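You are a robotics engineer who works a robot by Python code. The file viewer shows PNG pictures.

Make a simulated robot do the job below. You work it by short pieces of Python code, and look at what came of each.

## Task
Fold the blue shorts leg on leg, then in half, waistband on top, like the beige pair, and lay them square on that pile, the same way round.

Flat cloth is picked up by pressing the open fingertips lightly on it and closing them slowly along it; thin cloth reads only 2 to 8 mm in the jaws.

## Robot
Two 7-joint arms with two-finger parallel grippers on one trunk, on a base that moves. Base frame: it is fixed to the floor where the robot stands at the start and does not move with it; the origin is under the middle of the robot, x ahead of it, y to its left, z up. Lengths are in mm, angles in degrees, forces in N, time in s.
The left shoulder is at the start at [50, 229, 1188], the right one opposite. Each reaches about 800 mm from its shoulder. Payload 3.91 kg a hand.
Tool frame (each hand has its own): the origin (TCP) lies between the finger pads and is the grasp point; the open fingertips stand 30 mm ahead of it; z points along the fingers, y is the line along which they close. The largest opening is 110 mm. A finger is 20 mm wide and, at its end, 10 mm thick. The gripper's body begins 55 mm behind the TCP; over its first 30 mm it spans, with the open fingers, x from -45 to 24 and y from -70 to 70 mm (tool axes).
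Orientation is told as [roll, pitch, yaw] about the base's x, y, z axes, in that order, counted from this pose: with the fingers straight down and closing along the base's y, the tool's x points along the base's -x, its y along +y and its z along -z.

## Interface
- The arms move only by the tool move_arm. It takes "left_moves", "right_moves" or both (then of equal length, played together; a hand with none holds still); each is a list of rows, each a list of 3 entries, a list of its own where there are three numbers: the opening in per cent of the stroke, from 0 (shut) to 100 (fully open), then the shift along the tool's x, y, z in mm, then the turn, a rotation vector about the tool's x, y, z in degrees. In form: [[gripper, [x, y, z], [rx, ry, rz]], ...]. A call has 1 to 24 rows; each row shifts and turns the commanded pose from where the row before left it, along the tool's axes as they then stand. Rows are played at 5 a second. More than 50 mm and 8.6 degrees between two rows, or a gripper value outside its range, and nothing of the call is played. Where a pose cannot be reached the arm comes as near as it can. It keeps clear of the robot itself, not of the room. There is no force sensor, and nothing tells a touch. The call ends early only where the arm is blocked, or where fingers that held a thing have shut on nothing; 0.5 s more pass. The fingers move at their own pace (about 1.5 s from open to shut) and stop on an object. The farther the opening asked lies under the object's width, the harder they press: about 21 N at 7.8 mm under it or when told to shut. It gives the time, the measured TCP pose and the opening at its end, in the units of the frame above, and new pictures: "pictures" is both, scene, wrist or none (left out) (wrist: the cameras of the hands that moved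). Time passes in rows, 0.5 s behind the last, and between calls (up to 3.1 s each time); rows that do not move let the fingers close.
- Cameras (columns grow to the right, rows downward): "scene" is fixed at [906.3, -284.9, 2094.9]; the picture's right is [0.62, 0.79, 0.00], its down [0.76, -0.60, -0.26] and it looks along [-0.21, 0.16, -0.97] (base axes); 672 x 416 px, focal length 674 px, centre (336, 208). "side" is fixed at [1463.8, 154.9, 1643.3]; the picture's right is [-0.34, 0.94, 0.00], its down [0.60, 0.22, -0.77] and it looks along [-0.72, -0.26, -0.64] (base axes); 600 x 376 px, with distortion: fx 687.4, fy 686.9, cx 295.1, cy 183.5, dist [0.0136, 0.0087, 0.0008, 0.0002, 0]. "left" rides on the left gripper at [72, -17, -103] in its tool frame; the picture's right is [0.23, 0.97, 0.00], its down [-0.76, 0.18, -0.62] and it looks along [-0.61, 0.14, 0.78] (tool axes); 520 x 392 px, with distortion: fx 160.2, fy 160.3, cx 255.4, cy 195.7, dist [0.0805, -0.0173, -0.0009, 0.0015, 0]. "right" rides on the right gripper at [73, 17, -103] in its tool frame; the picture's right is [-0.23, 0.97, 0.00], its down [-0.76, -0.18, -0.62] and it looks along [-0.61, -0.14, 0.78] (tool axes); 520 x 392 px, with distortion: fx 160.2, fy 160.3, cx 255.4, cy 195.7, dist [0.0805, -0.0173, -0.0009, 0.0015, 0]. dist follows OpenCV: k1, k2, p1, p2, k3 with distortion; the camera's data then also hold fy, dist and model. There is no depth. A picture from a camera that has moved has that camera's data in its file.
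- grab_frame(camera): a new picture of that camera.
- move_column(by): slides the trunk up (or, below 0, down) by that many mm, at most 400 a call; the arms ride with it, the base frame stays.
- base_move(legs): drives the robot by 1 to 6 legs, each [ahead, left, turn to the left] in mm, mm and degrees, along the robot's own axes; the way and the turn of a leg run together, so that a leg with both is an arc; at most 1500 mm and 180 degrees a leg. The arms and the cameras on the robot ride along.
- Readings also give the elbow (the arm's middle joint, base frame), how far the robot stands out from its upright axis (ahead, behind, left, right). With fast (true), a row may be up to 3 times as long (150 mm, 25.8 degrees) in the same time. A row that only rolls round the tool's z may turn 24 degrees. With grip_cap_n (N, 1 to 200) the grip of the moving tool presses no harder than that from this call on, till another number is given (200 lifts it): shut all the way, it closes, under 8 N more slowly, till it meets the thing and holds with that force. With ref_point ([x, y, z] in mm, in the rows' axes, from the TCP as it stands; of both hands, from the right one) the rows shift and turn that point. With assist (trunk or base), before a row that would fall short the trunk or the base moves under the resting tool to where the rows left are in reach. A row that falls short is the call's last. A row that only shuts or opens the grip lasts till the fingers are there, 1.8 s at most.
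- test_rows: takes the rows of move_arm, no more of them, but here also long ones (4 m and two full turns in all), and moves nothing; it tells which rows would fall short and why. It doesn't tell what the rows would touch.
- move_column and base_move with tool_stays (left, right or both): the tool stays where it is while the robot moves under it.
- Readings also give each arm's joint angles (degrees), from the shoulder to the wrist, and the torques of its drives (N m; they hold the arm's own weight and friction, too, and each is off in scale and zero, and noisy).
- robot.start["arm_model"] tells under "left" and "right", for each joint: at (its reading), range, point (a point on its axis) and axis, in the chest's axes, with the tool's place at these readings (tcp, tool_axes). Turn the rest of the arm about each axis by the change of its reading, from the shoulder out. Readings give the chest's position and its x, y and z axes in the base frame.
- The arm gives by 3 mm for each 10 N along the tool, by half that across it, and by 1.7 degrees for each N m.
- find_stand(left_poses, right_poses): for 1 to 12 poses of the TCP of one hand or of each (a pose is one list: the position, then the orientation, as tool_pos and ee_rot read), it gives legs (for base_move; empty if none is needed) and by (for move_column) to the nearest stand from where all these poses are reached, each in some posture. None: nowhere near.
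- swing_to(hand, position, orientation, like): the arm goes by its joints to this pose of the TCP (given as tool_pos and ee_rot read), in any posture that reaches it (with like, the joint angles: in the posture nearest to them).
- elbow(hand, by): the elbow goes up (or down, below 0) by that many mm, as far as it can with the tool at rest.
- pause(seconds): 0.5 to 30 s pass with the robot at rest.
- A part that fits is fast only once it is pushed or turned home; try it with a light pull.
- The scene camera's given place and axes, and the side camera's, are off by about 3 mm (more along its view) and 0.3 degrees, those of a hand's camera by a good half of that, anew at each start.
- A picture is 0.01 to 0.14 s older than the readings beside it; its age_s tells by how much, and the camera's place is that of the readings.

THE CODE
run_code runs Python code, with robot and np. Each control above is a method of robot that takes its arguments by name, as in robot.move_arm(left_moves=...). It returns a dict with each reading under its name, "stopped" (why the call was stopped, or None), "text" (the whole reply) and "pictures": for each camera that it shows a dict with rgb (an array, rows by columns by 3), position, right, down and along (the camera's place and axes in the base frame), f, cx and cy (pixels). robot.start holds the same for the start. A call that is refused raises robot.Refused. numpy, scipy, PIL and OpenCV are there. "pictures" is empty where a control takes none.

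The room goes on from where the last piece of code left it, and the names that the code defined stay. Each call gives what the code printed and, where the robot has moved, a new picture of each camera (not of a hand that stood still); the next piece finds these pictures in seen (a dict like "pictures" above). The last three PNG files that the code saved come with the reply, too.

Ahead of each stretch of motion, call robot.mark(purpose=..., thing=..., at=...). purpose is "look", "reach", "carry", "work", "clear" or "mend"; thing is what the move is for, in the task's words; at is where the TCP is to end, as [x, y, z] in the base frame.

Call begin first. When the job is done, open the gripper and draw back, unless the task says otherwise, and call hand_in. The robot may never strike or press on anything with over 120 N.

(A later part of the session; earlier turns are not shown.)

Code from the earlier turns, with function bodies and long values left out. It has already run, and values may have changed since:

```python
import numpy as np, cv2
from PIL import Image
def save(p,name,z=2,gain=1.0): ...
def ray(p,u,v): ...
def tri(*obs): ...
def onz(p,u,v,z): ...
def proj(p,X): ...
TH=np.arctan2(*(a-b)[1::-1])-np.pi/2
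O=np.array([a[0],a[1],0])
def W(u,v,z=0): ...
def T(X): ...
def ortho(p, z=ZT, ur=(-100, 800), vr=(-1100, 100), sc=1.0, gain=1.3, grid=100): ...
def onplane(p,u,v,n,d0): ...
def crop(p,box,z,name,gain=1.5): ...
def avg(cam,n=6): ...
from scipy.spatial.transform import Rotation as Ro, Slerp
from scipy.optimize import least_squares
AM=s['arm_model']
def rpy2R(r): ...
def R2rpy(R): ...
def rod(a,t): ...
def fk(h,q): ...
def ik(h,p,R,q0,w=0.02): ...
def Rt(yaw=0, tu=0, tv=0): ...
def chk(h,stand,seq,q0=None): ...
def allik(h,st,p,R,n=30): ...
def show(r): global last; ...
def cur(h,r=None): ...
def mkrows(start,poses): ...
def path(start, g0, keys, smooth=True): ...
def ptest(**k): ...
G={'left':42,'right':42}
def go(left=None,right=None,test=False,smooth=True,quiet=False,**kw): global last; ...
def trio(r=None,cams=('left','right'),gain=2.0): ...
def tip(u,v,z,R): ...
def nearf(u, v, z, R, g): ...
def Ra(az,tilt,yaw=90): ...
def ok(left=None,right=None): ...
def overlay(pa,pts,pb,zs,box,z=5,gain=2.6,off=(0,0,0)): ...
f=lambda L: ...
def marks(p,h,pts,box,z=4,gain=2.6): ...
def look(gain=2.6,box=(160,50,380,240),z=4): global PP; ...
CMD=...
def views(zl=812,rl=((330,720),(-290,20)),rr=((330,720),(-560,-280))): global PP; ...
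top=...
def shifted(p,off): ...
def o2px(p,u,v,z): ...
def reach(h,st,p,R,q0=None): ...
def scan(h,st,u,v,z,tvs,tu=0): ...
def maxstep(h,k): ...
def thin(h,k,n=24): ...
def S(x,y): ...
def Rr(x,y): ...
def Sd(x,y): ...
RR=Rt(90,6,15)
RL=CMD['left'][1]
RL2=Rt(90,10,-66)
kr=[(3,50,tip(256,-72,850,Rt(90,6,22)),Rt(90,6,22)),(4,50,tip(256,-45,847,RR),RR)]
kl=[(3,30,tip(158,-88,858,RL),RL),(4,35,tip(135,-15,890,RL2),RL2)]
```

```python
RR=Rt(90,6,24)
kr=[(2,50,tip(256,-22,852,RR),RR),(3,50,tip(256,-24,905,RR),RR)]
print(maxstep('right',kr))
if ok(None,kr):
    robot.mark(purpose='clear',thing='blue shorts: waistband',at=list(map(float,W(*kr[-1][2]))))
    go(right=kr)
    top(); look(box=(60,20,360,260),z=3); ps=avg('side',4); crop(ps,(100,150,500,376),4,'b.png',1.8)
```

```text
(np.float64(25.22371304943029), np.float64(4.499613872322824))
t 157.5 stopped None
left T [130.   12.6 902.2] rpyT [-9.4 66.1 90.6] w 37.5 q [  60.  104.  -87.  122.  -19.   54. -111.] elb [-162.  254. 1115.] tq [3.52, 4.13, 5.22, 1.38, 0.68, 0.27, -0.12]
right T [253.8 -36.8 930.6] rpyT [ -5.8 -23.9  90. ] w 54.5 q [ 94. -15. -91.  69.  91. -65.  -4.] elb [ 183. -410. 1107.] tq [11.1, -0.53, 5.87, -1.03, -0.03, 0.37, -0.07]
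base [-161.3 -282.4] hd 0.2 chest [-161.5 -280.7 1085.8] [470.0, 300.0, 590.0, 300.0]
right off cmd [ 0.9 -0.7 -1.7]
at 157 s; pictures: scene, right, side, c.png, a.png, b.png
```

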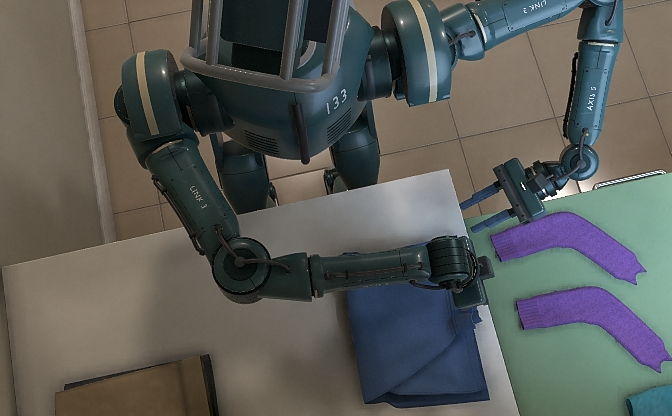

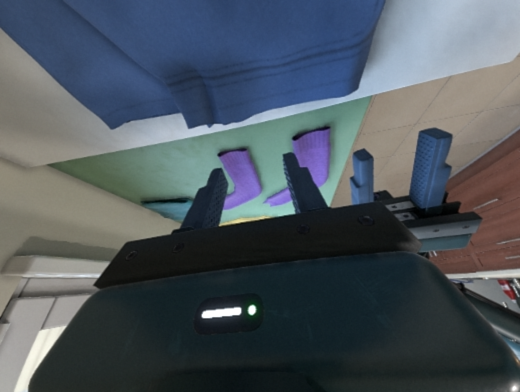

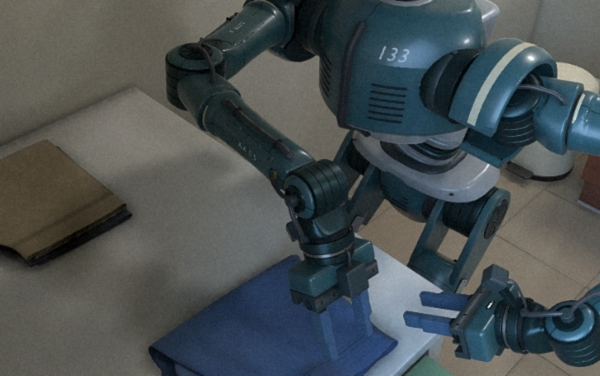

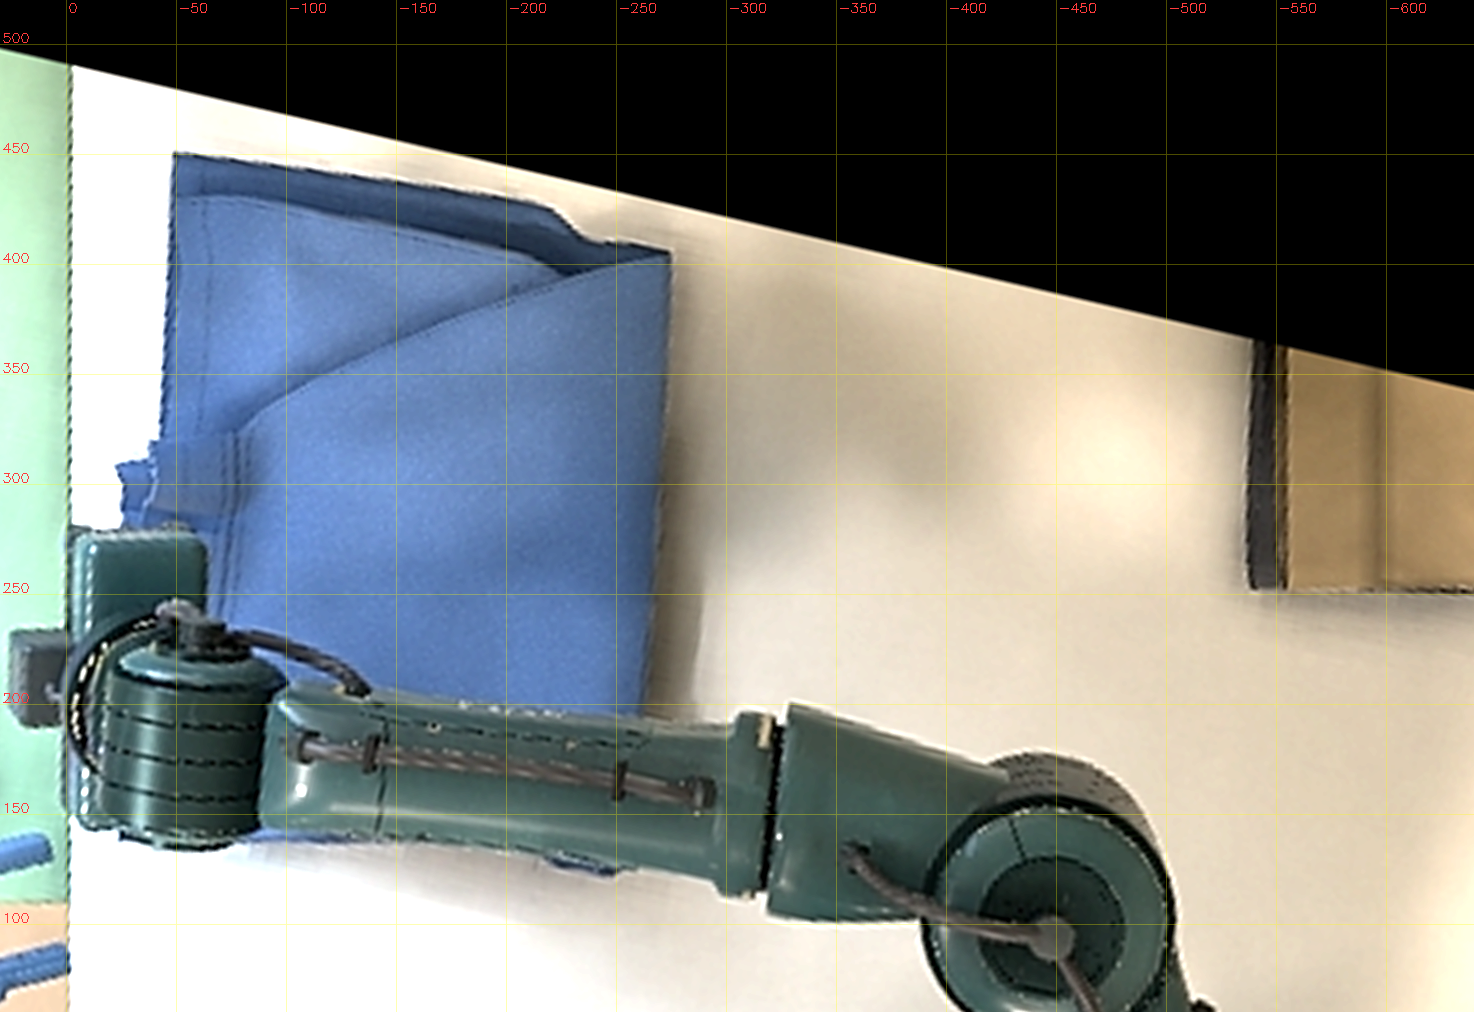

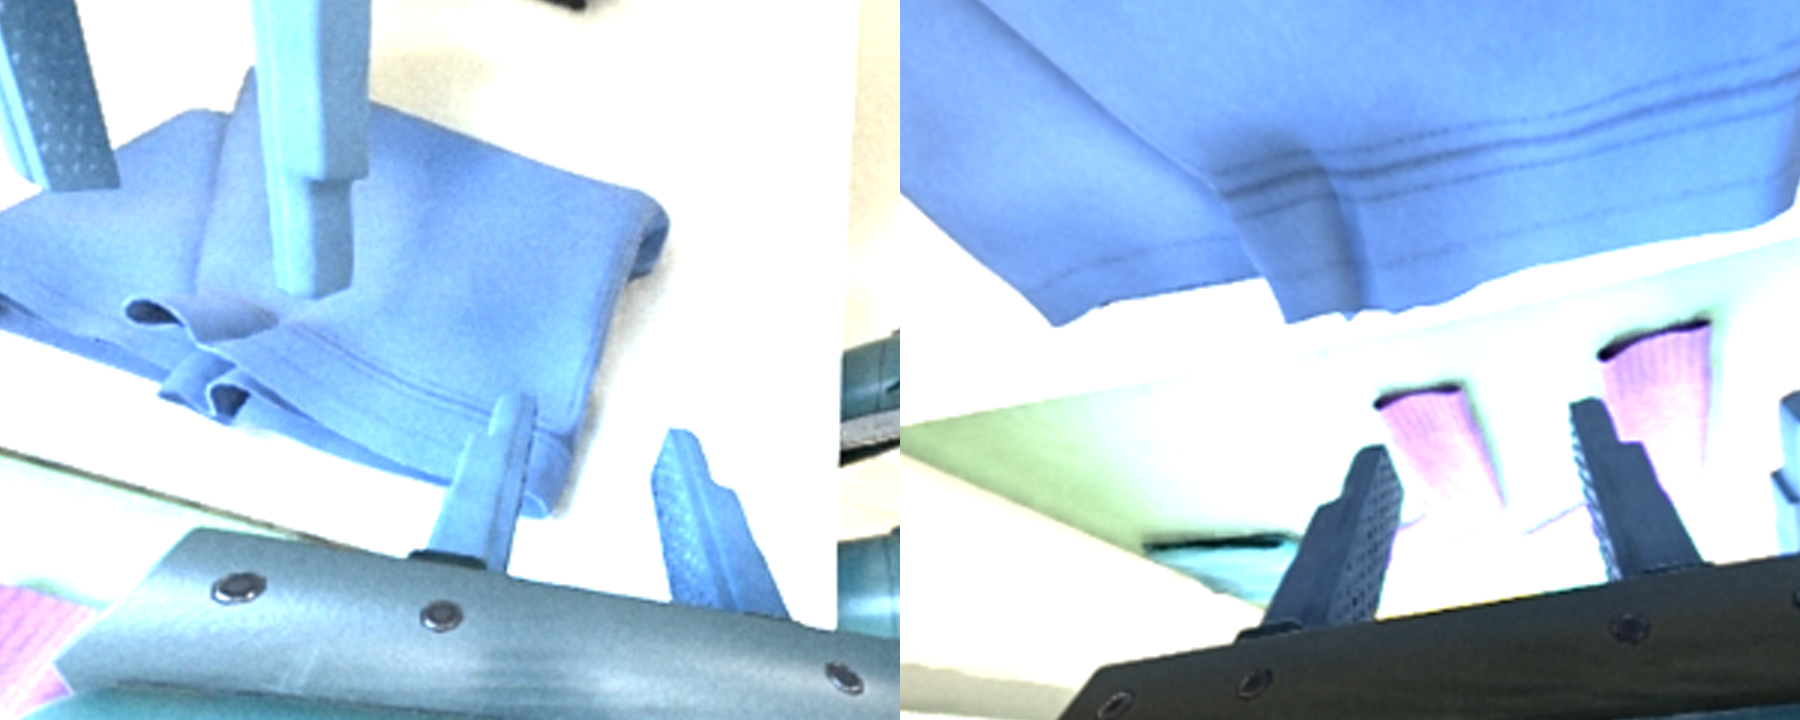

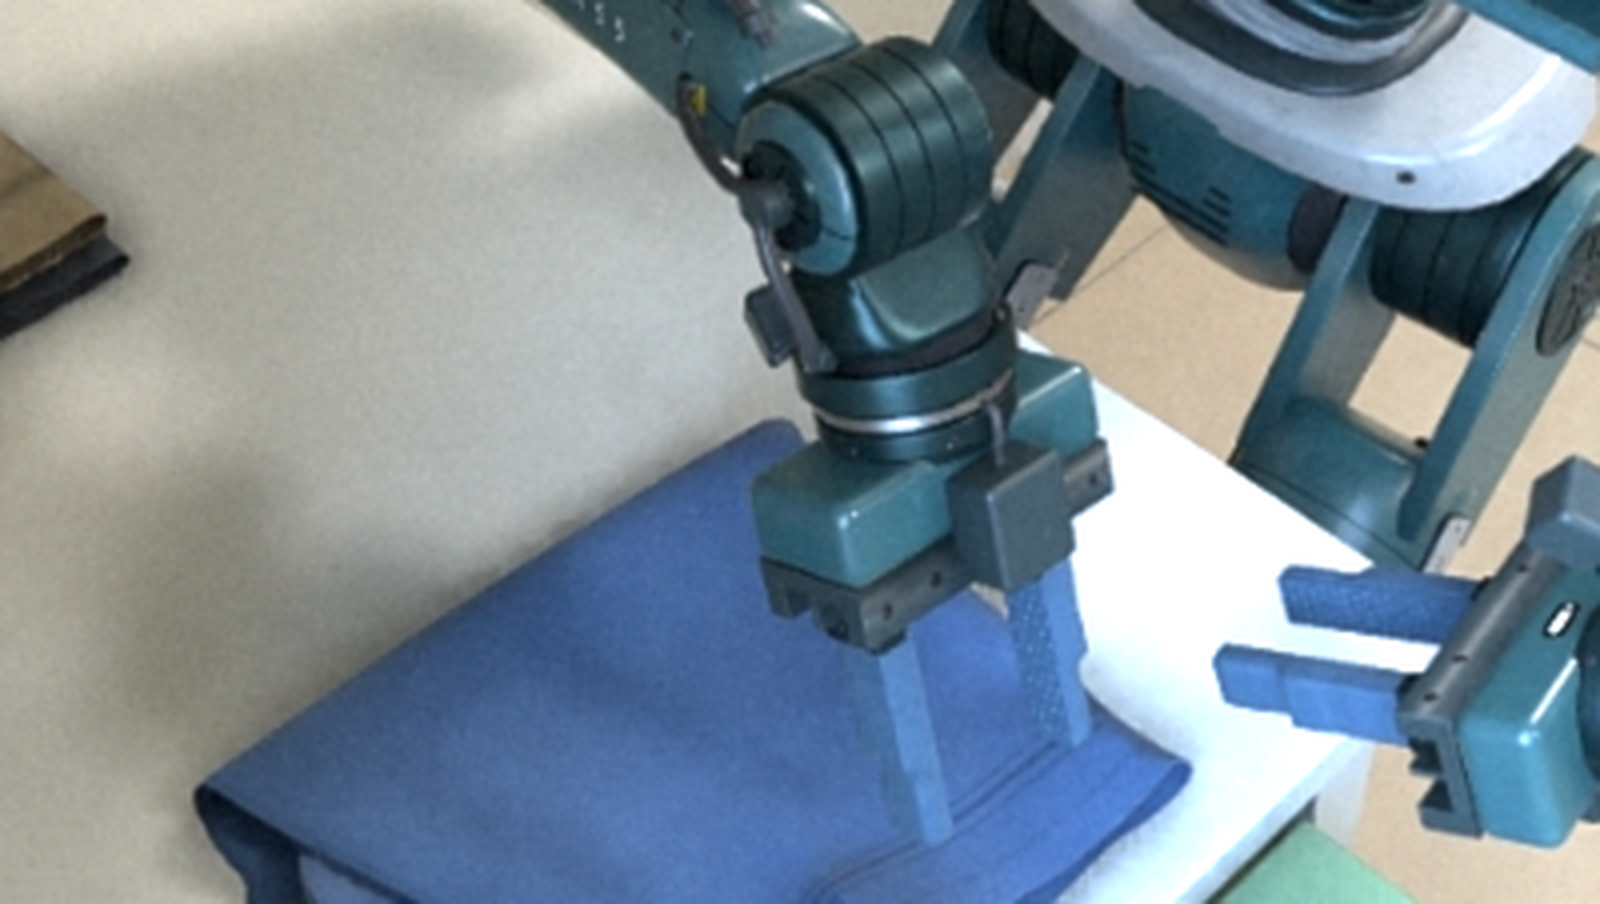

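```python
def segd(a,b,c,d):
    t=np.linspace(0,1,12)[:,None];P=a+(b-a)*t;e=d-c
    s=np.clip(((P-c)@e)/(e@e+1e-9),0,1)[:,None];return np.linalg.norm(P-(c+s*e),axis=1).min()
def body(h,st,q):
    u0,v0,hd,zc=st;Rb=Ro.from_euler('z',hd,degrees=True).as_matrix();c=np.array([u0,v0,zc])
    P,Q,pts=fk(h,q);P=Rb@P+c;Q=Rb@Q;pts=pts@Rb.T+c
    x,y,z=Q.T;cam=P+x*72-z*103+y*(17 if h=='right' else -17)
    return dict(up=(pts[1],pts[3],58),fo=(pts[3],pts[5],45),wr=(pts[5],P-z*110,50),gb=(P-z*72-y*45-x*10,P-z*72+y*45-x*10,36),cam=(cam,cam-z*10,24),fi=(P+z*20,P-z*50,14))
def clear(A,B): return min((segd(a[0],a[1],b[0],b[1])-a[2]-b[2],ka,kb) for ka,a in A.items() for kb,b in B.items())
def wall(A): return min(min(a[0][1],a[1][1])-a[2]+905 for a in A.values())
def tabl(A): return min(min([p[2]-a[2]-801 for p in a[:2] if p[0]+a[2]>0] or [999]) for k,a in A.items() if k in('up','fo','wr'))
def sols(h,st,p,R,n=5):
    out=[]
    for q0 in ([60,20,-30,100,0,0,0],[100,10,-90,80,(90 if h=='right' else -90),(-80 if h=='right' else 80),0],[60,0,0,90,0,(-60 if h=='right' else 60),0],[60,0,0,90,(90 if h=='right' else -90),(-60 if h=='right' else 60),(-90 if h=='left' else 90)],last[h+'_joint angles']):
        e,q,el,wr=reach(h,st,p,R,np.array(q0,float))
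        if e<1.5 and q[3]>12: out.append(q)
    return out
import itertools,time
t0=time.time()
for st in [(-170,-590,0,1090),(-200,-570,-15,1090),(-230,-540,-25,1090),(-260,-500,-35,1090),(-240,-560,-35,1090)]:
    for h,u in(('left',470),('left',310),('right',470),('right',310)):
        row=[]
        for tu in (15,30,45):
            best=None
            for tv in (10,0,-10,-20,-30):
                R=Rt(0,tu,tv);S_=sols(h,st,tip(u,-775,842,R),R)
                S_=[q for q in S_ if wall(body(h,st,q))>5 and tabl(body(h,st,q))>15]
                if S_: best=tv;break
            row.append((tu,best))
        print(st,h,u,row)
print(time.time()-t0)
```

```text
(-170, -590, 0, 1090) left 470 [(15, None), (30, -20), (45, -20)]
(-170, -590, 0, 1090) left 310 [(15, -10), (30, 0), (45, 0)]
(-170, -590, 0, 1090) right 470 [(15, 10), (30, 0), (45, None)]
(-170, -590, 0, 1090) right 310 [(15, None), (30, None), (45, 10)]
(-200, -570, -15, 1090) left 470 [(15, -30), (30, -10), (45, 10)]
(-200, -570, -15, 1090) left 310 [(15, 10), (30, 10), (45, 10)]
(-200, -570, -15, 1090) right 470 [(15, None), (30, 10), (45, 10)]
(-200, -570, -15, 1090) right 310 [(15, None), (30, None), (45, 10)]
(-230, -540, -25, 1090) left 470 [(15, -30), (30, -10), (45, 10)]
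(-230, -540, -25, 1090) left 310 [(15, 10), (30, 10), (45, 10)]
(-230, -540, -25, 1090) right 470 [(15, None), (30, None), (45, 10)]
(-230, -540, -25, 1090) right 310 [(15, 10), (30, 10), (45, 10)]
(-260, -500, -35, 1090) left 470 [(15, -30), (30, -10), (45, 0)]
(-260, -500, -35, 1090) left 310 [(15, 10), (30, 10), (45, 10)]
(-260, -500, -35, 1090) right 470 [(15, None), (30, None), (45, None)]
(-260, -500, -35, 1090) right 310 [(15, 10), (30, 10), (45, 10)]
(-240, -560, -35, 1090) left 470 [(15, 0), (30, 10), (45, 10)]
(-240, -560, -35, 1090) left 310 [(15, 10), (30, 10), (45, 10)]
(-240, -560, -35, 1090) right 470 [(15, None), (30, None), (45, None)]
(-240, -560, -35, 1090) right 310 [(15, 10), (30, 10), (45, 10)]
36.98290681838989
at 157 s; pictures: none, as the robot has not moved
```

```python
ps0=robot.start['pictures']
print(ps0.keys(), robot.start['robot x, y, heading'], np.degrees(TH), O)
ims=[np.clip(ps0[c]['rgb']*1.6,0,255).astype(np.uint8) for c in ps0]
Image.fromarray(np.hstack([cv2.resize(ims[list(ps0).index(c)],(1040,784)) for c in('left','right')])).save('a.png')
Image.fromarray(np.vstack([cv2.resize(ims[list(ps0).index('scene')],(1344,832)),cv2.resize(ims[list(ps0).index('side')],(1344,842))])).save('b.png')
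Image.fromarray(np.hstack([cv2.resize(np.clip(PP[c]['rgb']*2.0,0,255).astype(np.uint8),(1040,784)) for c in('left','right')])).save('c.png')
print(last['text'])
```

```text
dict_keys(['scene', 'right', 'left', 'side']) [0.5, -0.7, -0.0] -25.058026593384522 [705.1 162.5   0. ]
time_s: 157.5
left_tool_pos: [828.2, 118.9, 902.2]
left_ee_rot: [-9.4, 66.1, 65.5]
left_width: 37.5
left_joint angles: [59.7, 104.0, -87.3, 121.5, -19.3, 53.7, -110.6]
left_joint torques: [3.52, 4.13, 5.22, 1.38, 0.68, 0.27, -0.12]
left_elbow: [666.0, 461.0, 1114.9]
right_tool_pos: [919.4, 21.7, 930.6]
right_ee_rot: [-5.8, -23.9, 64.9]
right_width: 54.5
right_joint angles: [94.1, -14.9, -91.4, 68.9, 90.9, -64.8, -4.0]
right_joint torques: [11.1, -0.53, 5.87, -1.03, -0.03, 0.37, -0.07]
right_elbow: [697.0, -285.9, 1106.9]
right joints allow a turn about the tool's z of: [170.0, -160.0]
trunk travel left (down, up): [-308.0, 195.0]
robot x, y, heading: [439.4, -25.0, -24.9]
stands out: [470.0, 300.0, 590.0, 300.0]
chest position: [439.9, -23.3, 1085.8]
chest axes: [[0.9077, -0.4196, -0.0001], [0.4196, 0.9077, -0.0001], [0.0001, 0.0, 1.0]]
at 157 s; pictures: b.png
```

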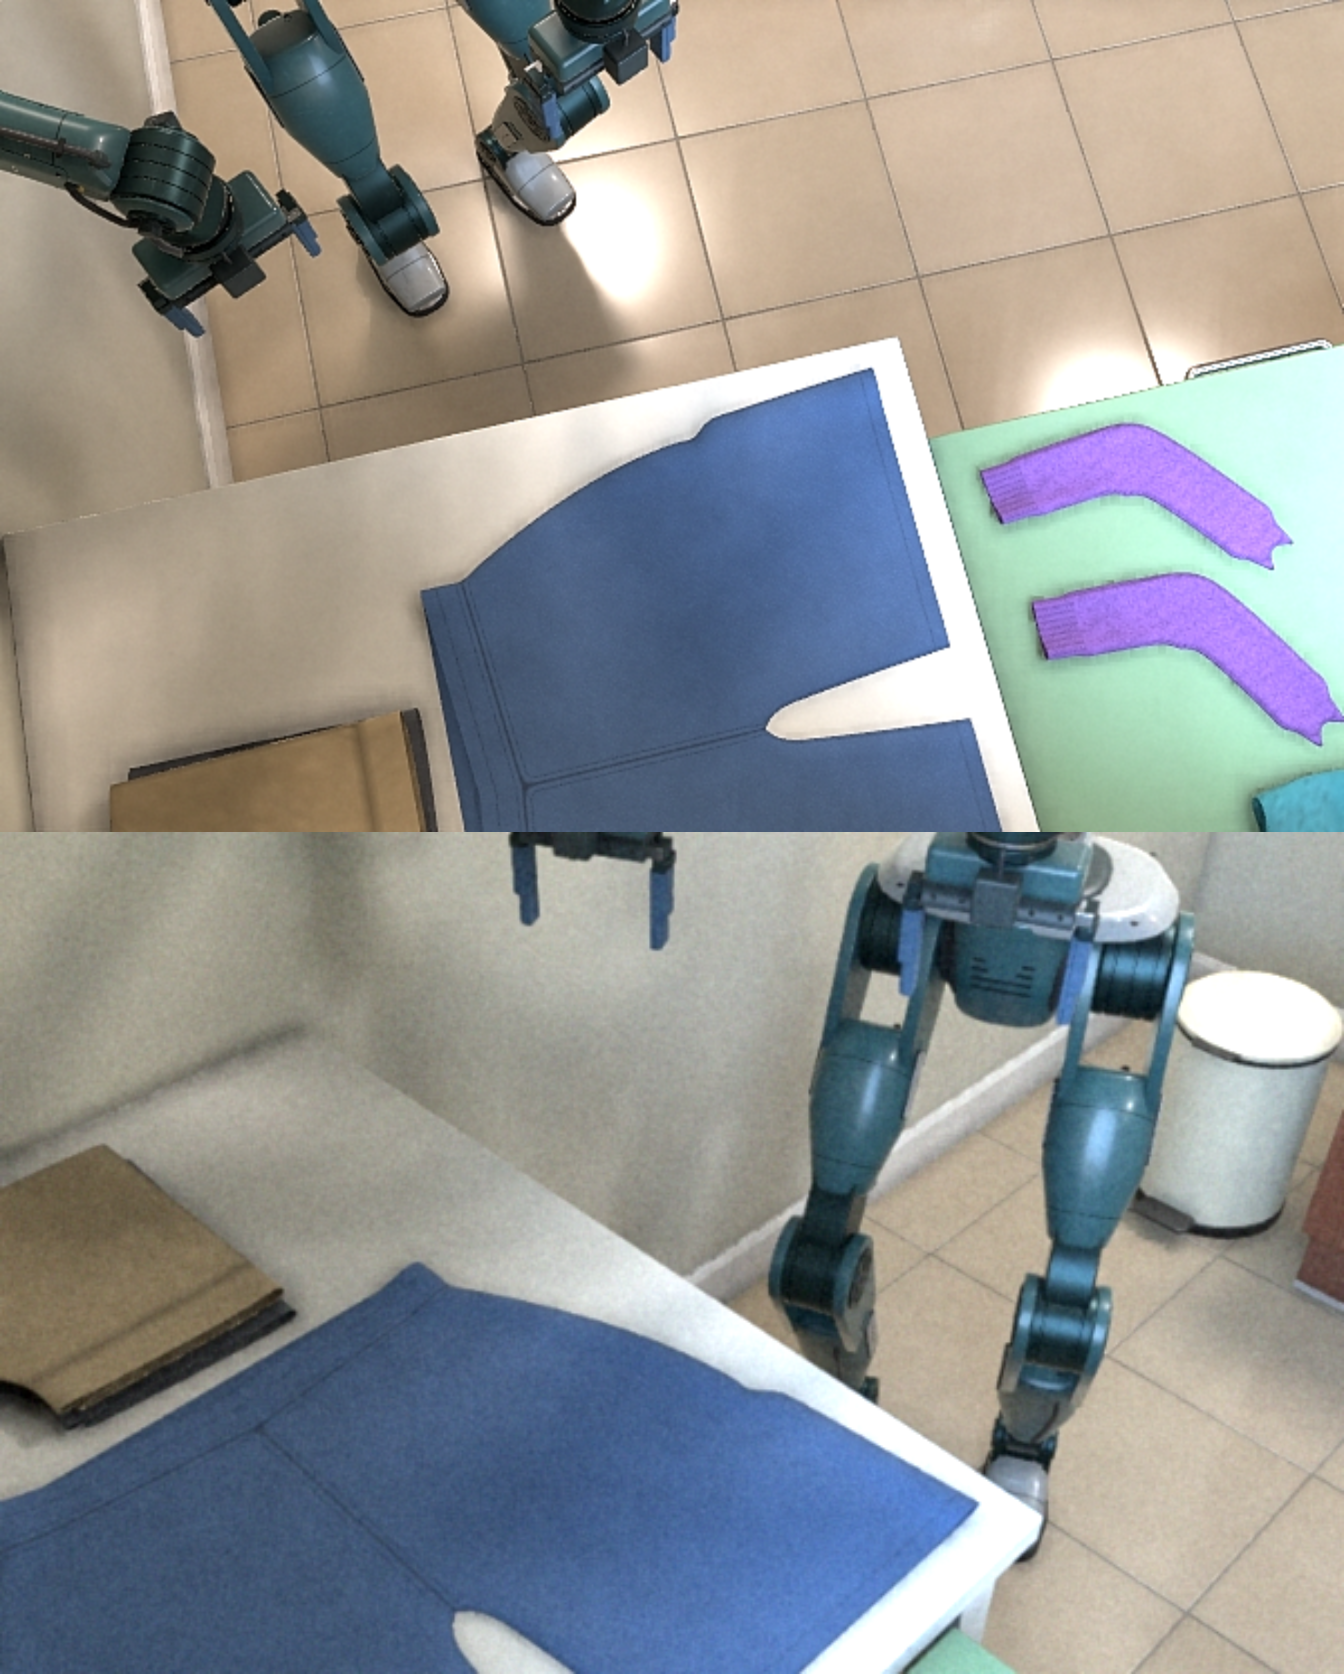

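```python
def torso(st): 
    u0,v0,hd,zc=st;return (np.array([u0,v0,zc-150.]),np.array([u0,v0,zc+80.]),160)
def tors(A,st):
    t=torso(st);return min(segd(a[0],a[1],t[0],t[1])-a[2]-t[2] for k,a in A.items() if k!='up')
def family(h,st,p,R):
    # elbow family: sweep q3
    u0,v0,hd,zc=st;Rb=Ro.from_euler('z',hd,degrees=True).as_matrix();c=np.array([u0,v0,zc])
    pp=Rb.T@(np.array(p)-c);RR_=Rb.T@R;rg=np.array(AM[h]['range']);out=[]
    s=1 if h=='right' else -1
    q=np.array([95,10,-95,80,s*90,-s*60,0 if h=='right' else -90.])
    if h=='right': q[6]=90
    for q3 in range(-110,11,12):
        def f(x):
            qq=np.r_[x[:2],q3,x[2:]];P,Q,_=fk(h,qq);return np.r_[P-pp,Ro.from_matrix(Q@RR_.T).as_rotvec()*200]
        idx=[0,1,3,4,5,6]
        r=least_squares(f,np.clip(q[idx],rg[idx,0]+3.1,rg[idx,1]-3.1),bounds=(rg[idx,0]+3,rg[idx,1]-3),max_nfev=30)
        q=np.r_[r.x[:2],q3,r.x[2:]]
        if np.linalg.norm(r.fun)<1.5 and q[3]>12: out.append(q.copy())
    return out
def pair(st,pl,Rl,pr,Rr_,verbose=True):
    FL=[(q,body('left',st,q)) for q in family('left',st,pl,Rl)];FR=[(q,body('right',st,q)) for q in family('right',st,pr,Rr_)]
    best=None
    for ql,A in FL:
        for qr,B in FR:
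            c=clear(A,B);m=min(c[0]+10,wall(B),wall(A),tabl(A),tabl(B),tors(A,st),tors(B,st))
            if best is None or m>best[0]: best=(m,c,ql,qr,wall(B),tabl(A),tabl(B),tors(A,st),tors(B,st))
    if verbose:
        if best is None: print(st,'none',len(FL),len(FR))
        else: print(st,'m %.0f'%best[0],'cl %.0f %s %s'%best[1],'wall,tab,tab,tors',np.round(best[4:]),'\n   L',best[2].round(0),[int(q[2]) for q,_ in FL],'\n   R',best[3].round(0),[(int(q[2]),int(wall(B))) for q,B in FR])
    return best
for tu in (35,42):
  for st in [(-200,-570,-20,1088),(-220,-560,-28,1088),(-200,-560,-25,1150)]:
    R=Rt(0,tu,8);print('tu',tu);pair(st,tip(478,-755,850,R),R,tip(322,-750,850,R),R)
```

```text
tu 35
(-200, -570, -20, 1088) m -13 cl 7 cam gb wall,tab,tab,tors [ 20. 113. -13. 189. 112.] 
   L [  90.   -7. -110.   35. -110.   70. -112.] [-110, -98, -86, -74, -62] 
   R [ 35.  -6. -26.  98.  12. -95.  16.] [(-110, -147), (-98, -156), (-86, -155), (-74, -145), (-62, -124), (-50, -91), (-38, -43), (-26, 20), (-14, 44)]
tu 35
(-220, -560, -28, 1088) m 17 cl 7 cam gb wall,tab,tab,tors [ 50. 113. 113. 226.  89.] 
   L [  82.    6.  -86.   43. -133.   79. -113.] [-110, -98, -86, -74, -62] 
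   R [ 40. -16. -26.  83.  10. -89.   9.] [(-110, -110), (-98, -119), (-86, -118), (-74, -107), (-62, -84), (-50, -50), (-38, -5), (-26, 49)]
tu 35
(-200, -560, -25, 1150) m 17 cl 7 cam gb wall,tab,tab,tors [ 50. 113. 113. 187.  84.] 
   L [  68.   -3.  -62.   38. -160.   79. -118.] [-110, -98, -86, -74, -62] 
   R [ 30. -11. -26.  89.   8. -84.   8.] [(-110, -127), (-98, -133), (-86, -129), (-74, -116), (-62, -92), (-50, -56), (-38, -8), (-26, 49)]
tu 42
(-200, -570, -20, 1088) m 22 cl 12 cam fi wall,tab,tab,tors [ 27. 102. 102. 199. 102.] 
   L [  90.   -4. -110.   45. -120.   70. -102.] [-110, -98, -86, -74] 
   R [ 30.  -6. -26. 102.   8. -88.  15.] [(-110, -155), (-98, -163), (-86, -162), (-74, -150), (-62, -128), (-50, -93), (-38, -42), (-26, 26)]
tu 42
(-220, -560, -28, 1088) m 22 cl 12 cam fi wall,tab,tab,tors [ 58. 102. 102. 232.  76.] 
   L [  91.    7. -110.   51. -121.   72.  -99.] [-110, -98, -86, -74] 
   R [ 34. -16. -26.  89.   6. -83.   8.] [(-110, -121), (-98, -130), (-86, -127), (-74, -114), (-62, -90), (-50, -53), (-38, -2), (-26, 58)]
tu 42
(-200, -560, -25, 1150) m 22 cl 12 cam fi wall,tab,tab,tors [ 57. 102. 102. 211.  74.] 
   L [  78.    2.  -98.   46. -137.   72. -100.] [-110, -98, -86, -74] 
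   R [ 24. -10. -26.  93.   6. -77.   8.] [(-110, -135), (-98, -141), (-86, -136), (-74, -121), (-62, -95), (-50, -57), (-38, -6), (-26, 56)]
at 157 s; pictures: none, as the robot has not moved
```

```python
def quick(h,st,p,R,q3=-85):
    u0,v0,hd,zc=st;Rb=Ro.from_euler('z',hd,degrees=True).as_matrix();c=np.array([u0,v0,zc])
    pp=Rb.T@(np.array(p)-c);RR_=Rb.T@R;rg=np.array(AM[h]['range'])
    s=1 if h=='right' else -1
    q=np.array([90,5,q3,70,s*90,-s*70,s*90.]);idx=[0,1,3,4,5,6]
    def f(x):
        qq=np.r_[x[:2],q3,x[2:]];P,Q,_=fk(h,qq);return np.r_[P-pp,Ro.from_matrix(Q@RR_.T).as_rotvec()*200]
    r=least_squares(f,q[idx],bounds=(rg[idx,0]+3,rg[idx,1]-3),max_nfev=30)
    return np.linalg.norm(r.fun),np.r_[r.x[:2],q3,r.x[2:]]
res=[]
for tu,tv in [(35,-10),(35,-20),(35,-30),(25,-20),(25,-30)]:
    R=Rt(0,tu,tv);best=[]
    for hd in (-15,-25,-35,-45,-55):
        for u0 in (-175,-215,-255):
            for v0 in (-400,-440,-480,-520):
                st=(u0,v0,hd,1088)
                el,ql=quick('left',st,tip(478,-770,850,R),R)
                if el>1.5 or ql[3]<25: continue
                er,qr=quick('right',st,tip(322,-770,850,R),R)
                if er>1.5 or qr[3]<25: continue
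                B=body('right',st,qr);best.append((round(wall(B)),st[:3],ql[[1,3]].round(0).tolist(),qr[[1,3]].round(0).tolist(),round(clear(body('left',st,ql),B)[0])))
    best.sort(reverse=True);print(tu,tv)
    for b in best[:5]: print('   ',b)
```

```text
35 -10
    (70, (-175, -400, -55), [33.0, 66.0], [-10.0, 56.0], 7)
    (70, (-255, -440, -45), [16.0, 35.0], [-16.0, 38.0], 7)
    (60, (-215, -400, -45), [9.0, 32.0], [-3.0, 55.0], 7)
    (50, (-255, -480, -45), [27.0, 52.0], [-18.0, 42.0], 7)
    (42, (-175, -440, -55), [41.0, 77.0], [-12.0, 60.0], 7)
35 -20
    (87, (-255, -400, -45), [12.0, 28.0], [-16.0, 36.0], 7)
    (87, (-255, -440, -45), [25.0, 48.0], [-18.0, 41.0], 7)
    (81, (-175, -400, -55), [39.0, 74.0], [-11.0, 59.0], 7)
    (68, (-215, -400, -45), [19.0, 47.0], [-5.0, 58.0], 7)
    (61, (-255, -480, -45), [34.0, 61.0], [-20.0, 44.0], 8)
35 -30
    (105, (-255, -400, -45), [21.0, 43.0], [-18.0, 39.0], 7)
    (101, (-255, -440, -45), [31.0, 57.0], [-20.0, 41.0], 7)
    (91, (-175, -400, -55), [45.0, 81.0], [-13.0, 61.0], 7)
    (79, (-215, -400, -45), [25.0, 57.0], [-7.0, 59.0], 7)
    (65, (-175, -440, -55), [52.0, 90.0], [-16.0, 63.0], 7)
25 -20
    (90, (-175, -400, -55), [40.0, 70.0], [-20.0, 45.0], 5)
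    (90, (-215, -400, -45), [17.0, 38.0], [-13.0, 43.0], 4)
    (77, (-215, -440, -45), [27.0, 54.0], [-16.0, 46.0], 4)
    (61, (-175, -400, -45), [21.0, 53.0], [-3.0, 62.0], 4)
    (53, (-215, -480, -45), [36.0, 65.0], [-19.0, 48.0], 4)
25 -30
    (108, (-215, -400, -45), [25.0, 50.0], [-15.0, 45.0], 4)
    (92, (-215, -440, -45), [34.0, 63.0], [-18.0, 47.0], 4)
    (73, (-175, -400, -45), [28.0, 63.0], [-6.0, 64.0], 4)
    (67, (-255, -480, -35), [18.0, 40.0], [-15.0, 45.0], 4)
    (53, (-255, -520, -35), [27.0, 53.0], [-20.0, 43.0], 5)
at 157 s; pictures: none, as the robot has not moved
```

```python
def evalst(st,tu,seq,ul=478,ur=322):
    out=[]
    for v,z,tv in seq:
        R=Rt(0,tu,tv)
        el,ql=quick('left',st,tip(ul,v,z,R),R)
        if el>1.5 or ql[3]<25: return None
        er,qr=quick('right',st,tip(ur,v,z,R),R)
        if er>1.5 or qr[3]<25: return None
        B=body('right',st,qr);A=body('left',st,ql)
        out.append((wall(B),ql[3],qr[1],qr[3],clear(A,B)[0],min(tors(A,st),tors(B,st))))
    return np.min(out,0)
t0=time.time()
for tu in (35,42):
    best=[]
    seq=[(-770,850,-20),(-570,1050,15),(-795,850,-20)]
    for hd in (-30,-37,-44):
        for u0 in (-180,-215,-250):
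            for v0 in (-410,-440,-470,-500):
              for zc in (1088,1160):
                r=evalst((u0,v0,hd,zc),tu,seq)
                if r is not None: best.append((r.round(0).tolist(),(u0,v0,hd,zc)))
    best.sort(reverse=True);print(tu,'wall, Lq4, Rq2, Rq4, clear, torso')
    for b in best[:10]: print('   ',b)
print(time.time()-t0)
```

```text
35 wall, Lq4, Rq2, Rq4, clear, torso
    ([62.0, 27.0, -11.0, 52.0, 7.0, 172.0], (-215, -410, -44, 1160))
    ([49.0, 38.0, -13.0, 58.0, -1.0, 159.0], (-215, -410, -44, 1088))
    ([45.0, 44.0, -15.0, 55.0, 7.0, 160.0], (-215, -440, -44, 1160))
    ([36.0, 43.0, -5.0, 66.0, 7.0, 179.0], (-180, -410, -44, 1160))
    ([28.0, 51.0, -16.0, 59.0, -0.0, 147.0], (-215, -440, -44, 1088))
    ([25.0, 55.0, -18.0, 57.0, 7.0, 147.0], (-215, -470, -44, 1160))
    ([20.0, 50.0, -6.0, 71.0, 7.0, 171.0], (-180, -410, -44, 1088))
    ([15.0, 55.0, -9.0, 69.0, 7.0, 166.0], (-180, -440, -44, 1160))
    ([8.0, 61.0, -19.0, 58.0, -0.0, 134.0], (-215, -470, -44, 1088))
    ([8.0, 37.0, -19.0, 54.0, -2.0, 147.0], (-250, -500, -37, 1160))
42 wall, Lq4, Rq2, Rq4, clear, torso
    ([60.0, 32.0, -18.0, 45.0, -5.0, 153.0], (-250, -440, -44, 1160))
    ([50.0, 31.0, -8.0, 59.0, 2.0, 177.0], (-215, -410, -44, 1160))
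    ([43.0, 42.0, -19.0, 53.0, -13.0, 140.0], (-250, -440, -44, 1088))
    ([32.0, 42.0, -9.0, 65.0, -6.0, 169.0], (-215, -410, -44, 1088))
    ([29.0, 47.0, -11.0, 61.0, 2.0, 164.0], (-215, -440, -44, 1160))
    ([24.0, 45.0, -2.0, 71.0, 9.0, 175.0], (-180, -410, -44, 1160))
    ([11.0, 55.0, -12.0, 68.0, -5.0, 156.0], (-215, -440, -44, 1088))
    ([9.0, 58.0, -15.0, 63.0, 2.0, 151.0], (-215, -470, -44, 1160))
    ([7.0, 53.0, -3.0, 77.0, 2.0, 170.0], (-180, -410, -44, 1088))
    ([7.0, 25.0, -12.0, 60.0, -8.0, 170.0], (-250, -470, -37, 1160))
8.489360332489014
at 157 s; pictures: none, as the robot has not moved
```

```python
def quick(h,st,p,R,q3=-85,q7=None):
    u0,v0,hd,zc=st;Rb=Ro.from_euler('z',hd,degrees=True).as_matrix();c=np.array([u0,v0,zc])
    pp=Rb.T@(np.array(p)-c);RR_=Rb.T@R;rg=np.array(AM[h]['range'])
    s=1 if h=='right' else -1
    q=np.array([90,5,q3,70,s*90,-s*70,80.]);idx=[0,1,3,4,5,6]
    def f(x):
        qq=np.r_[x[:2],q3,x[2:]];P,Q,_=fk(h,qq);return np.r_[P-pp,Ro.from_matrix(Q@RR_.T).as_rotvec()*200]
    r=least_squares(f,q[idx],bounds=(rg[idx,0]+3,rg[idx,1]-3),max_nfev=40)
    return np.linalg.norm(r.fun),np.r_[r.x[:2],q3,r.x[2:]]
def rep(st,ul,ur,v,z,tv,tu=35,q3r=-85):
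    Rl=Rt(180,tu,tv);R=Rt(0,tu,tv)
    el,ql=quick('left',st,tip(ul,v,z,Rl),Rl);er,qr=quick('right',st,tip(ur,v,z,R),R,q3r)
    B=body('right',st,qr);A=body('left',st,ql)
    print(np.round(st),(ul,ur,v,z,tv),'err %.0f %.0f'%(el,er),'L',ql.round(0),'R',qr.round(0),'wall %.0f'%wall(B),'cl %.0f %s %s'%clear(A,B),'tors %.0f %.0f'%(tors(A,st),tors(B,st)))
A_=np.array([-161,-282,0,1088.]);B_=np.array([-228,-420,-44,1088.])
rep(A_,362,200,-240,812,15);rep(A_,362,200,-260,930,10);rep(A_,400,238,-300,1060,5);rep(A_,485,323,-480,1065,10)
for f in (0,.25,.5,.75,1): rep(A_+(B_-A_)*f,485,323,-500,1065,15)
for v,z,tv in[(-570,1050,15),(-680,940,0),(-760,855,-20),(-795,850,-20)]: rep(B_,485,323,v,z,tv)
B2=B_+[0,0,0,72]
for v,z,tv in[(-500,1065,15),(-570,1050,15),(-680,940,0),(-760,855,-20),(-795,850,-20)]: rep(B2,485,323,v,z,tv)
```

```text
[-161. -282.    0. 1088.] (362, 200, -240, 812, 15) err 0 0 L [  69.   15.  -85.   98. -147.   99.   73.] R [  55.   15.  -85.  127.   21. -100.  102.] wall 276 cl 22 fo gb tors 182 25
[-161. -282.    0. 1088.] (362, 200, -260, 930, 10) err 0 0 L [  89.   15.  -85.  100. -127.  100.   78.] R [  89.   14.  -85.  131.   57. -101.  116.] wall 281 cl 27 fo gb tors 187 25
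[-161. -282.    0. 1088.] (400, 238, -300, 1060, 5) err 0 0 L [ 108.    7.  -85.   81. -109.   94.   70.] R [119.  23. -85. 122.  86. -91. 101.] wall 233 cl 16 fo gb tors 201 74
[-161. -282.    0. 1088.] (485, 323, -480, 1065, 10) err 68 0 L [ 105.  -20.  -85.   41. -116.   78.   56.] R [112.  58. -85. 119.  85. -81.  66.] wall 84 cl -11 wr gb tors 135 210
[-161. -282.    0. 1088.] (485, 323, -500, 1065, 15) err 90 0 L [ 105.  -20.  -85.   44. -119.   78.   56.] R [112.  64. -85. 119.  88. -76.  63.] wall 66 cl -14 wr gb tors 136 224
[-178. -316.  -11. 1088.] (485, 323, -500, 1065, 15) err 31 0 L [ 105.  -20.  -85.   25. -121.   86.   48.] R [109.  41. -85. 106.  86. -72.  63.] wall 67 cl -22 fo gb tors 136 221
[-194. -351.  -22. 1088.] (485, 323, -500, 1065, 15) err 0 0 L [ 104.   -3.  -85.   36. -123.   96.   50.] R [108.  19. -85.  91.  87. -68.  59.] wall 81 cl -20 fo gb tors 195 219
[-211. -386.  -33. 1088.] (485, 323, -500, 1065, 15) err 0 0 L [ 104.   25.  -85.   63. -122.  104.   58.] R [108.  -2. -85.  72.  90. -65.  51.] wall 110 cl -8 fo gb tors 271 182
[-228. -420.  -44. 1088.] (485, 323, -500, 1065, 15) err 0 17 L [ 105.   50.  -85.   80. -123.  108.   59.] R [109. -20. -85.  58.  95. -59.  43.] wall 131 cl 11 fo gb tors 316 129
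[-228. -420.  -44. 1088.] (485, 323, -570, 1050, 15) err 0 0 L [ 102.   37.  -85.   68. -125.  106.   60.] R [106. -17. -85.  53.  97. -62.  33.] wall 112 cl -3 fo gb tors 297 145
[-228. -420.  -44. 1088.] (485, 323, -680, 940, 0) err 0 0 L [  91.   27.  -85.   58. -126.   85.   74.] R [ 91.  -9. -85.  58.  74. -63.  26.] wall 66 cl 26 fo gb tors 282 183
[-228. -420.  -44. 1088.] (485, 323, -760, 855, -20) err 0 0 L [  81.   22.  -85.   50. -129.   60.   88.] R [ 79.  -8. -85.  56.  46. -63.  21.] wall 65 cl 33 wr wr tors 269 181
[-228. -420.  -44. 1088.] (485, 323, -795, 850, -20) err 0 0 L [  82.   12.  -85.   34. -126.   56.   82.] R [ 79.  -6. -85.  53.  49. -60.  17.] wall 56 cl 33 wr wr tors 243 188
[-228. -420.  -44. 1160.] (485, 323, -500, 1065, 15) err 0 12 L [  96.   52.  -85.   86. -125.  103.   65.] R [ 98. -20. -85.  62.  83. -58.  46.] wall 122 cl 17 fo gb tors 322 141
[-228. -420.  -44. 1160.] (485, 323, -570, 1050, 15) err 0 0 L [  94.   40.  -85.   73. -127.  101.   66.] R [ 96. -15. -85.  59.  86. -59.  37.] wall 97 cl 9 fo gb tors 305 160
[-228. -420.  -44. 1160.] (485, 323, -680, 940, 0) err 0 0 L [  84.   27.  -85.   57. -130.   80.   78.] R [ 82.  -9. -85.  58.  65. -59.  27.] wall 69 cl 33 wr wr tors 281 180
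[-228. -420.  -44. 1160.] (485, 323, -760, 855, -20) err 0 0 L [  75.   19.  -85.   43. -133.   53.   89.] R [ 71. -10. -85.  50.  39. -57.  21.] wall 83 cl 33 wr wr tors 255 164
[-228. -420.  -44. 1160.] (485, 323, -795, 850, -20) err 0 0 L [  76.    5.  -85.   19. -126.   46.   79.] R [ 71.  -9. -85.  46.  42. -53.  16.] wall 62 cl 33 fo wr tors 218 170
at 157 s; pictures: none, as the robot has not moved
```

```python
def Rz(a): return Ro.from_euler('z',a,degrees=True).as_matrix()
def pairpose(uc,vc,z,rot,tvl,tvr,tu=35,d=160):
    Z=Rz(rot);Rl=Z@Rt(180,tu,tvl);Rr_=Z@Rt(0,tu,tvr);e=Z@np.array([d/2,0,0])
    return (tip(uc+e[0],vc+e[1],z,Rl),Rl),(tip(uc-e[0],vc-e[1],z,Rr_),Rr_)
def marg(st,L,R_):
    el,ql=quick('left',st,*L);er,qr=quick('right',st,*R_)
    if el>1.5 or er>1.5: return None
    B=body('right',st,qr);A=body('left',st,ql)
    return np.array([ql[1]+23,ql[3]-15,qr[1]+23,qr[3]-15,144-qr[3],clear(A,B)[0],wall(B),tors(B,st)])
res=[]
for uc in (260,300,340,380):
  for vc in (-420,-460,-500,-540):
    for rot in (0,12):
      for tvl,tvr in((-25,-10),(-15,0),(-25,10),(-10,15)):
        L,R_=pairpose(uc,vc,1060,rot,tvl,tvr)
        a=marg(A_,L,R_)
        if a is None: continue
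        b=marg(B_,L,R_)
        if b is None: continue
        m=np.minimum(a,b);res.append((round(min(m[0]*2,m[1],m[2]*2,m[3],m[4],m[5],m[6]/3,m[7]/2)),uc,vc,rot,tvl,tvr,m.round(0).tolist()))
res.sort(reverse=True)
for r in res[:12]: print(r)
```

```text
(13, 340, -500, 12, -25, 10, [6.0, 39.0, 11.0, 56.0, 16.0, 30.0, 43.0, 145.0])
(13, 340, -500, 0, -25, 10, [8.0, 37.0, 7.0, 58.0, 13.0, 30.0, 56.0, 125.0])
(12, 340, -460, 12, -25, 10, [15.0, 50.0, 6.0, 54.0, 15.0, 30.0, 58.0, 126.0])
(10, 340, -500, 12, -25, -10, [6.0, 39.0, 5.0, 57.0, 12.0, 32.0, 65.0, 116.0])
(9, 300, -500, 12, -25, 10, [9.0, 50.0, 17.0, 68.0, 9.0, 30.0, 36.0, 140.0])
(8, 340, -460, 12, -10, 15, [4.0, 32.0, 8.0, 54.0, 15.0, 29.0, 52.0, 134.0])
(8, 340, -460, 0, -10, 15, [6.0, 34.0, 4.0, 56.0, 12.0, 28.0, 68.0, 114.0])
(8, 300, -460, 12, -10, 15, [8.0, 45.0, 14.0, 67.0, 8.0, 29.0, 43.0, 129.0])
(8, 300, -460, 12, -25, 10, [17.0, 60.0, 12.0, 67.0, 8.0, 30.0, 49.0, 121.0])
(7, 300, -420, 12, -10, 15, [16.0, 56.0, 8.0, 65.0, 7.0, 29.0, 62.0, 110.0])
(7, 300, -420, 12, -25, 10, [25.0, 69.0, 6.0, 64.0, 7.0, 30.0, 71.0, 102.0])
(7, 300, -460, 12, -15, 0, [11.0, 51.0, 9.0, 66.0, 7.0, 32.0, 64.0, 105.0])
at 157 s; pictures: none, as the robot has not moved
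```

```python
def innerf(u,v,z,R,w):
    # TCP such that the pad tip of the finger on the +v side is at (u,v,z)
    y=R[:,1]*np.sign(R[1,1]);return np.array([u,v,z],float)-R[:,2]*30-y*w/2
ROT0=-4
RLg=Rz(ROT0)@Rt(180,35,12);RRg=Rz(ROT0)@Rt(0,35,12)
GL=np.array([360.,-231.]);GR=np.array([208.,-213.])
RLm=Rt(140,25,-25);RRm=Rt(35,25,15)
kl=[(9,42,tip(300,-30,935,RLm),RLm),(8,46,innerf(GL[0]-10,GL[1],868,RLg,50),RLg)]
kr=[(9,48,tip(225,-215,915,RRm),RRm),(8,46,innerf(GR[0]-10,GR[1],868,RRg,50),RRg)]
print(maxstep('left',kl),maxstep('right',kr))
print(ok(kl,kr))
kl2=kl+[(3,46,innerf(*GL,818,RLg,50),RLg)];kr2=kr+[(3,46,innerf(*GR,818,RRg,50),RRg)]
print(ok(kl2,kr2))
def simul(kl,kr,st=None,every=2):
    if st is None:
        b=last['robot x, y, heading'];st=(*T([b[0],b[1],0])[:2],b[2]-np.degrees(TH),last['chest position'][2])
    pl=path(CMD['left'],G['left'],kl);pr=path(CMD['right'],G['right'],kr)
    ql=np.array(last['left_joint angles']);qr=np.array(last['right_joint angles'])
    for i,(a,b) in enumerate(zip(pl,pr)):
        el,ql,_,_=reach('left',st,a[1],a[2],ql);er,qr,_,_=reach('right',st,b[1],b[2],qr)
        if i%every==0 or i==len(pl)-1:
            A=body('left',st,ql);B=body('right',st,qr)
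            print(i,'err %.0f %.0f'%(el,er),ql.round(0),qr.round(0),'cl %.0f %s %s'%clear(A,B),'wall %.0f tab %.0f tors %.0f'%(wall(B),min(tabl(A),tabl(B)),min(tors(A,st),tors(B,st))))
simul(kl2,kr2)
```

```text
(np.float64(45.15641593395117), np.float64(6.134480336589237)) (np.float64(30.384589844195695), np.float64(6.252348118907007))
True
True
0 err 0 0 [ 60. 104. -82. 122. -23.  50. -99.] [ 96.  -9. -92.  79.  88. -64.   8.] cl 74 fi gb wall 336 tab 114 tors 161
2 err 0 0 [ 59. 100. -72. 123. -37.  44. -71.] [ 98.   1. -94.  95.  81. -64.  28.] cl 86 fi fi wall 336 tab 146 tors 152
4 err 0 0 [ 61.  93. -64. 123. -58.  46. -39.] [100.   8. -95. 107.  76. -67.  47.] cl 120 gb gb wall 313 tab 170 tors 127
6 err 0 0 [ 65.  85. -62. 122. -77.  54. -12.] [101.  12. -95. 115.  72. -71.  63.] cl 121 gb gb wall 290 tab 187 tors 100
8 err 0 0 [ 70.  76. -62. 120. -90.  65.   9.] [101.  13. -95. 119.  70. -77.  79.] cl 111 gb gb wall 288 tab 187 tors 80
10 err 0 0 [  73.   65.  -65.  123. -107.   72.   30.] [100.  13. -96. 123.  65. -80.  92.] cl 72 gb gb wall 288 tab 180 tors 64
12 err 0 0 [  75.   46.  -71.  122. -124.   84.   51.] [ 98.  12. -97. 126.  60. -84. 106.] cl 32 gb gb wall 294 tab 165 tors 45
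14 err 0 0 [  76.   27.  -78.  114. -134.   95.   65.] [ 96.  10. -99. 127.  55. -88. 119.] cl 20 wr gb wall 304 tab 146 tors 29
16 err 0 0 [  75.   16.  -83.  104. -140.  101.   73.] [  92.    7. -101.  127.   50.  -92.  130.] cl 14 fo gb wall 316 tab 124 tors 20
18 err 0 0 [  73.   16.  -85.  101. -143.   97.   73.] [  89.    7. -106.  125.   45.  -90.  131.] cl 16 fo gb wall 317 tab 93 tors 25
19 err 0 0 [  71.   16.  -87.  100. -145.   95.   74.] [  87.    7. -108.  123.   42.  -88.  131.] cl 17 fo gb wall 316 tab 74 tors 30
at 157 s; pictures: scene, side
```

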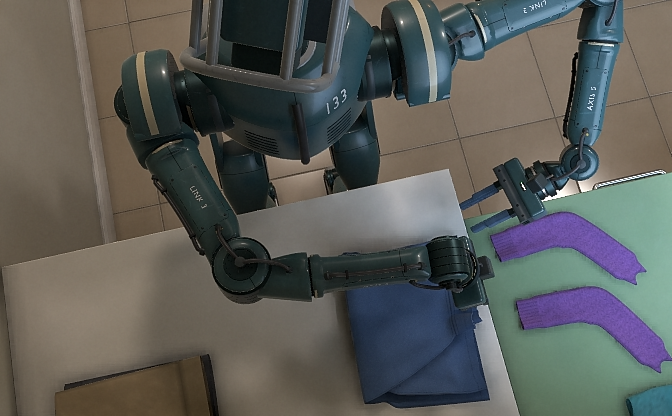

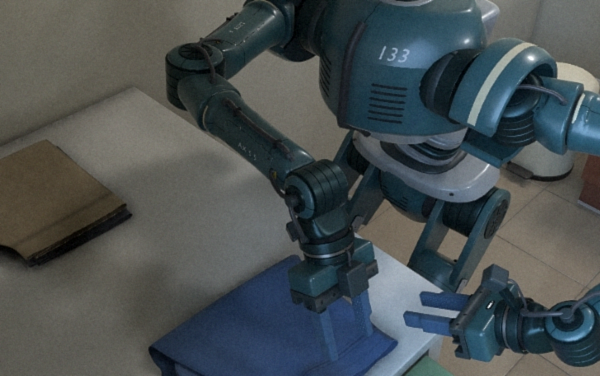

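```python
robot.mark(purpose='reach',thing='folded blue shorts: fold edge',at=list(map(float,W(*innerf(*GR,818,RRg,50)))))
go(left=kl,right=kr)
top(); look(box=(110,20,410,260),z=3)
```

```text
t 161.4 stopped None
left T [ 331.4 -259.3  887.1] rpyT [-14.7  34.3 167.8] w 49.4 q [  77.   16.  -85.  104. -139.   99.   75.] elb [ 183.   13. 1022.] tq [14.41, -1.11, 6.04, 2.26, -0.54, 0.0, -0.14]
right T [ 179.3 -242.6  885.7] rpyT [ 14.5 -34.4 -12.1] w 51.6 q [  94.    8. -104.  128.   50.  -90.  132.] elb [ 199. -529. 1105.] tq [9.31, 0.17, 5.2, 0.27, -0.73, -0.15, -0.07]
base [-161.3 -282.4] hd 0.2 chest [-161.5 -280.7 1088.5] [520.0, 300.0, 340.0, 320.0]
left off cmd [0.6 0.  0.3]
right off cmd [ 0.5 -1.3 -1.1]
at 161 s; pictures: scene, right, left, side, c.png, a.png
```

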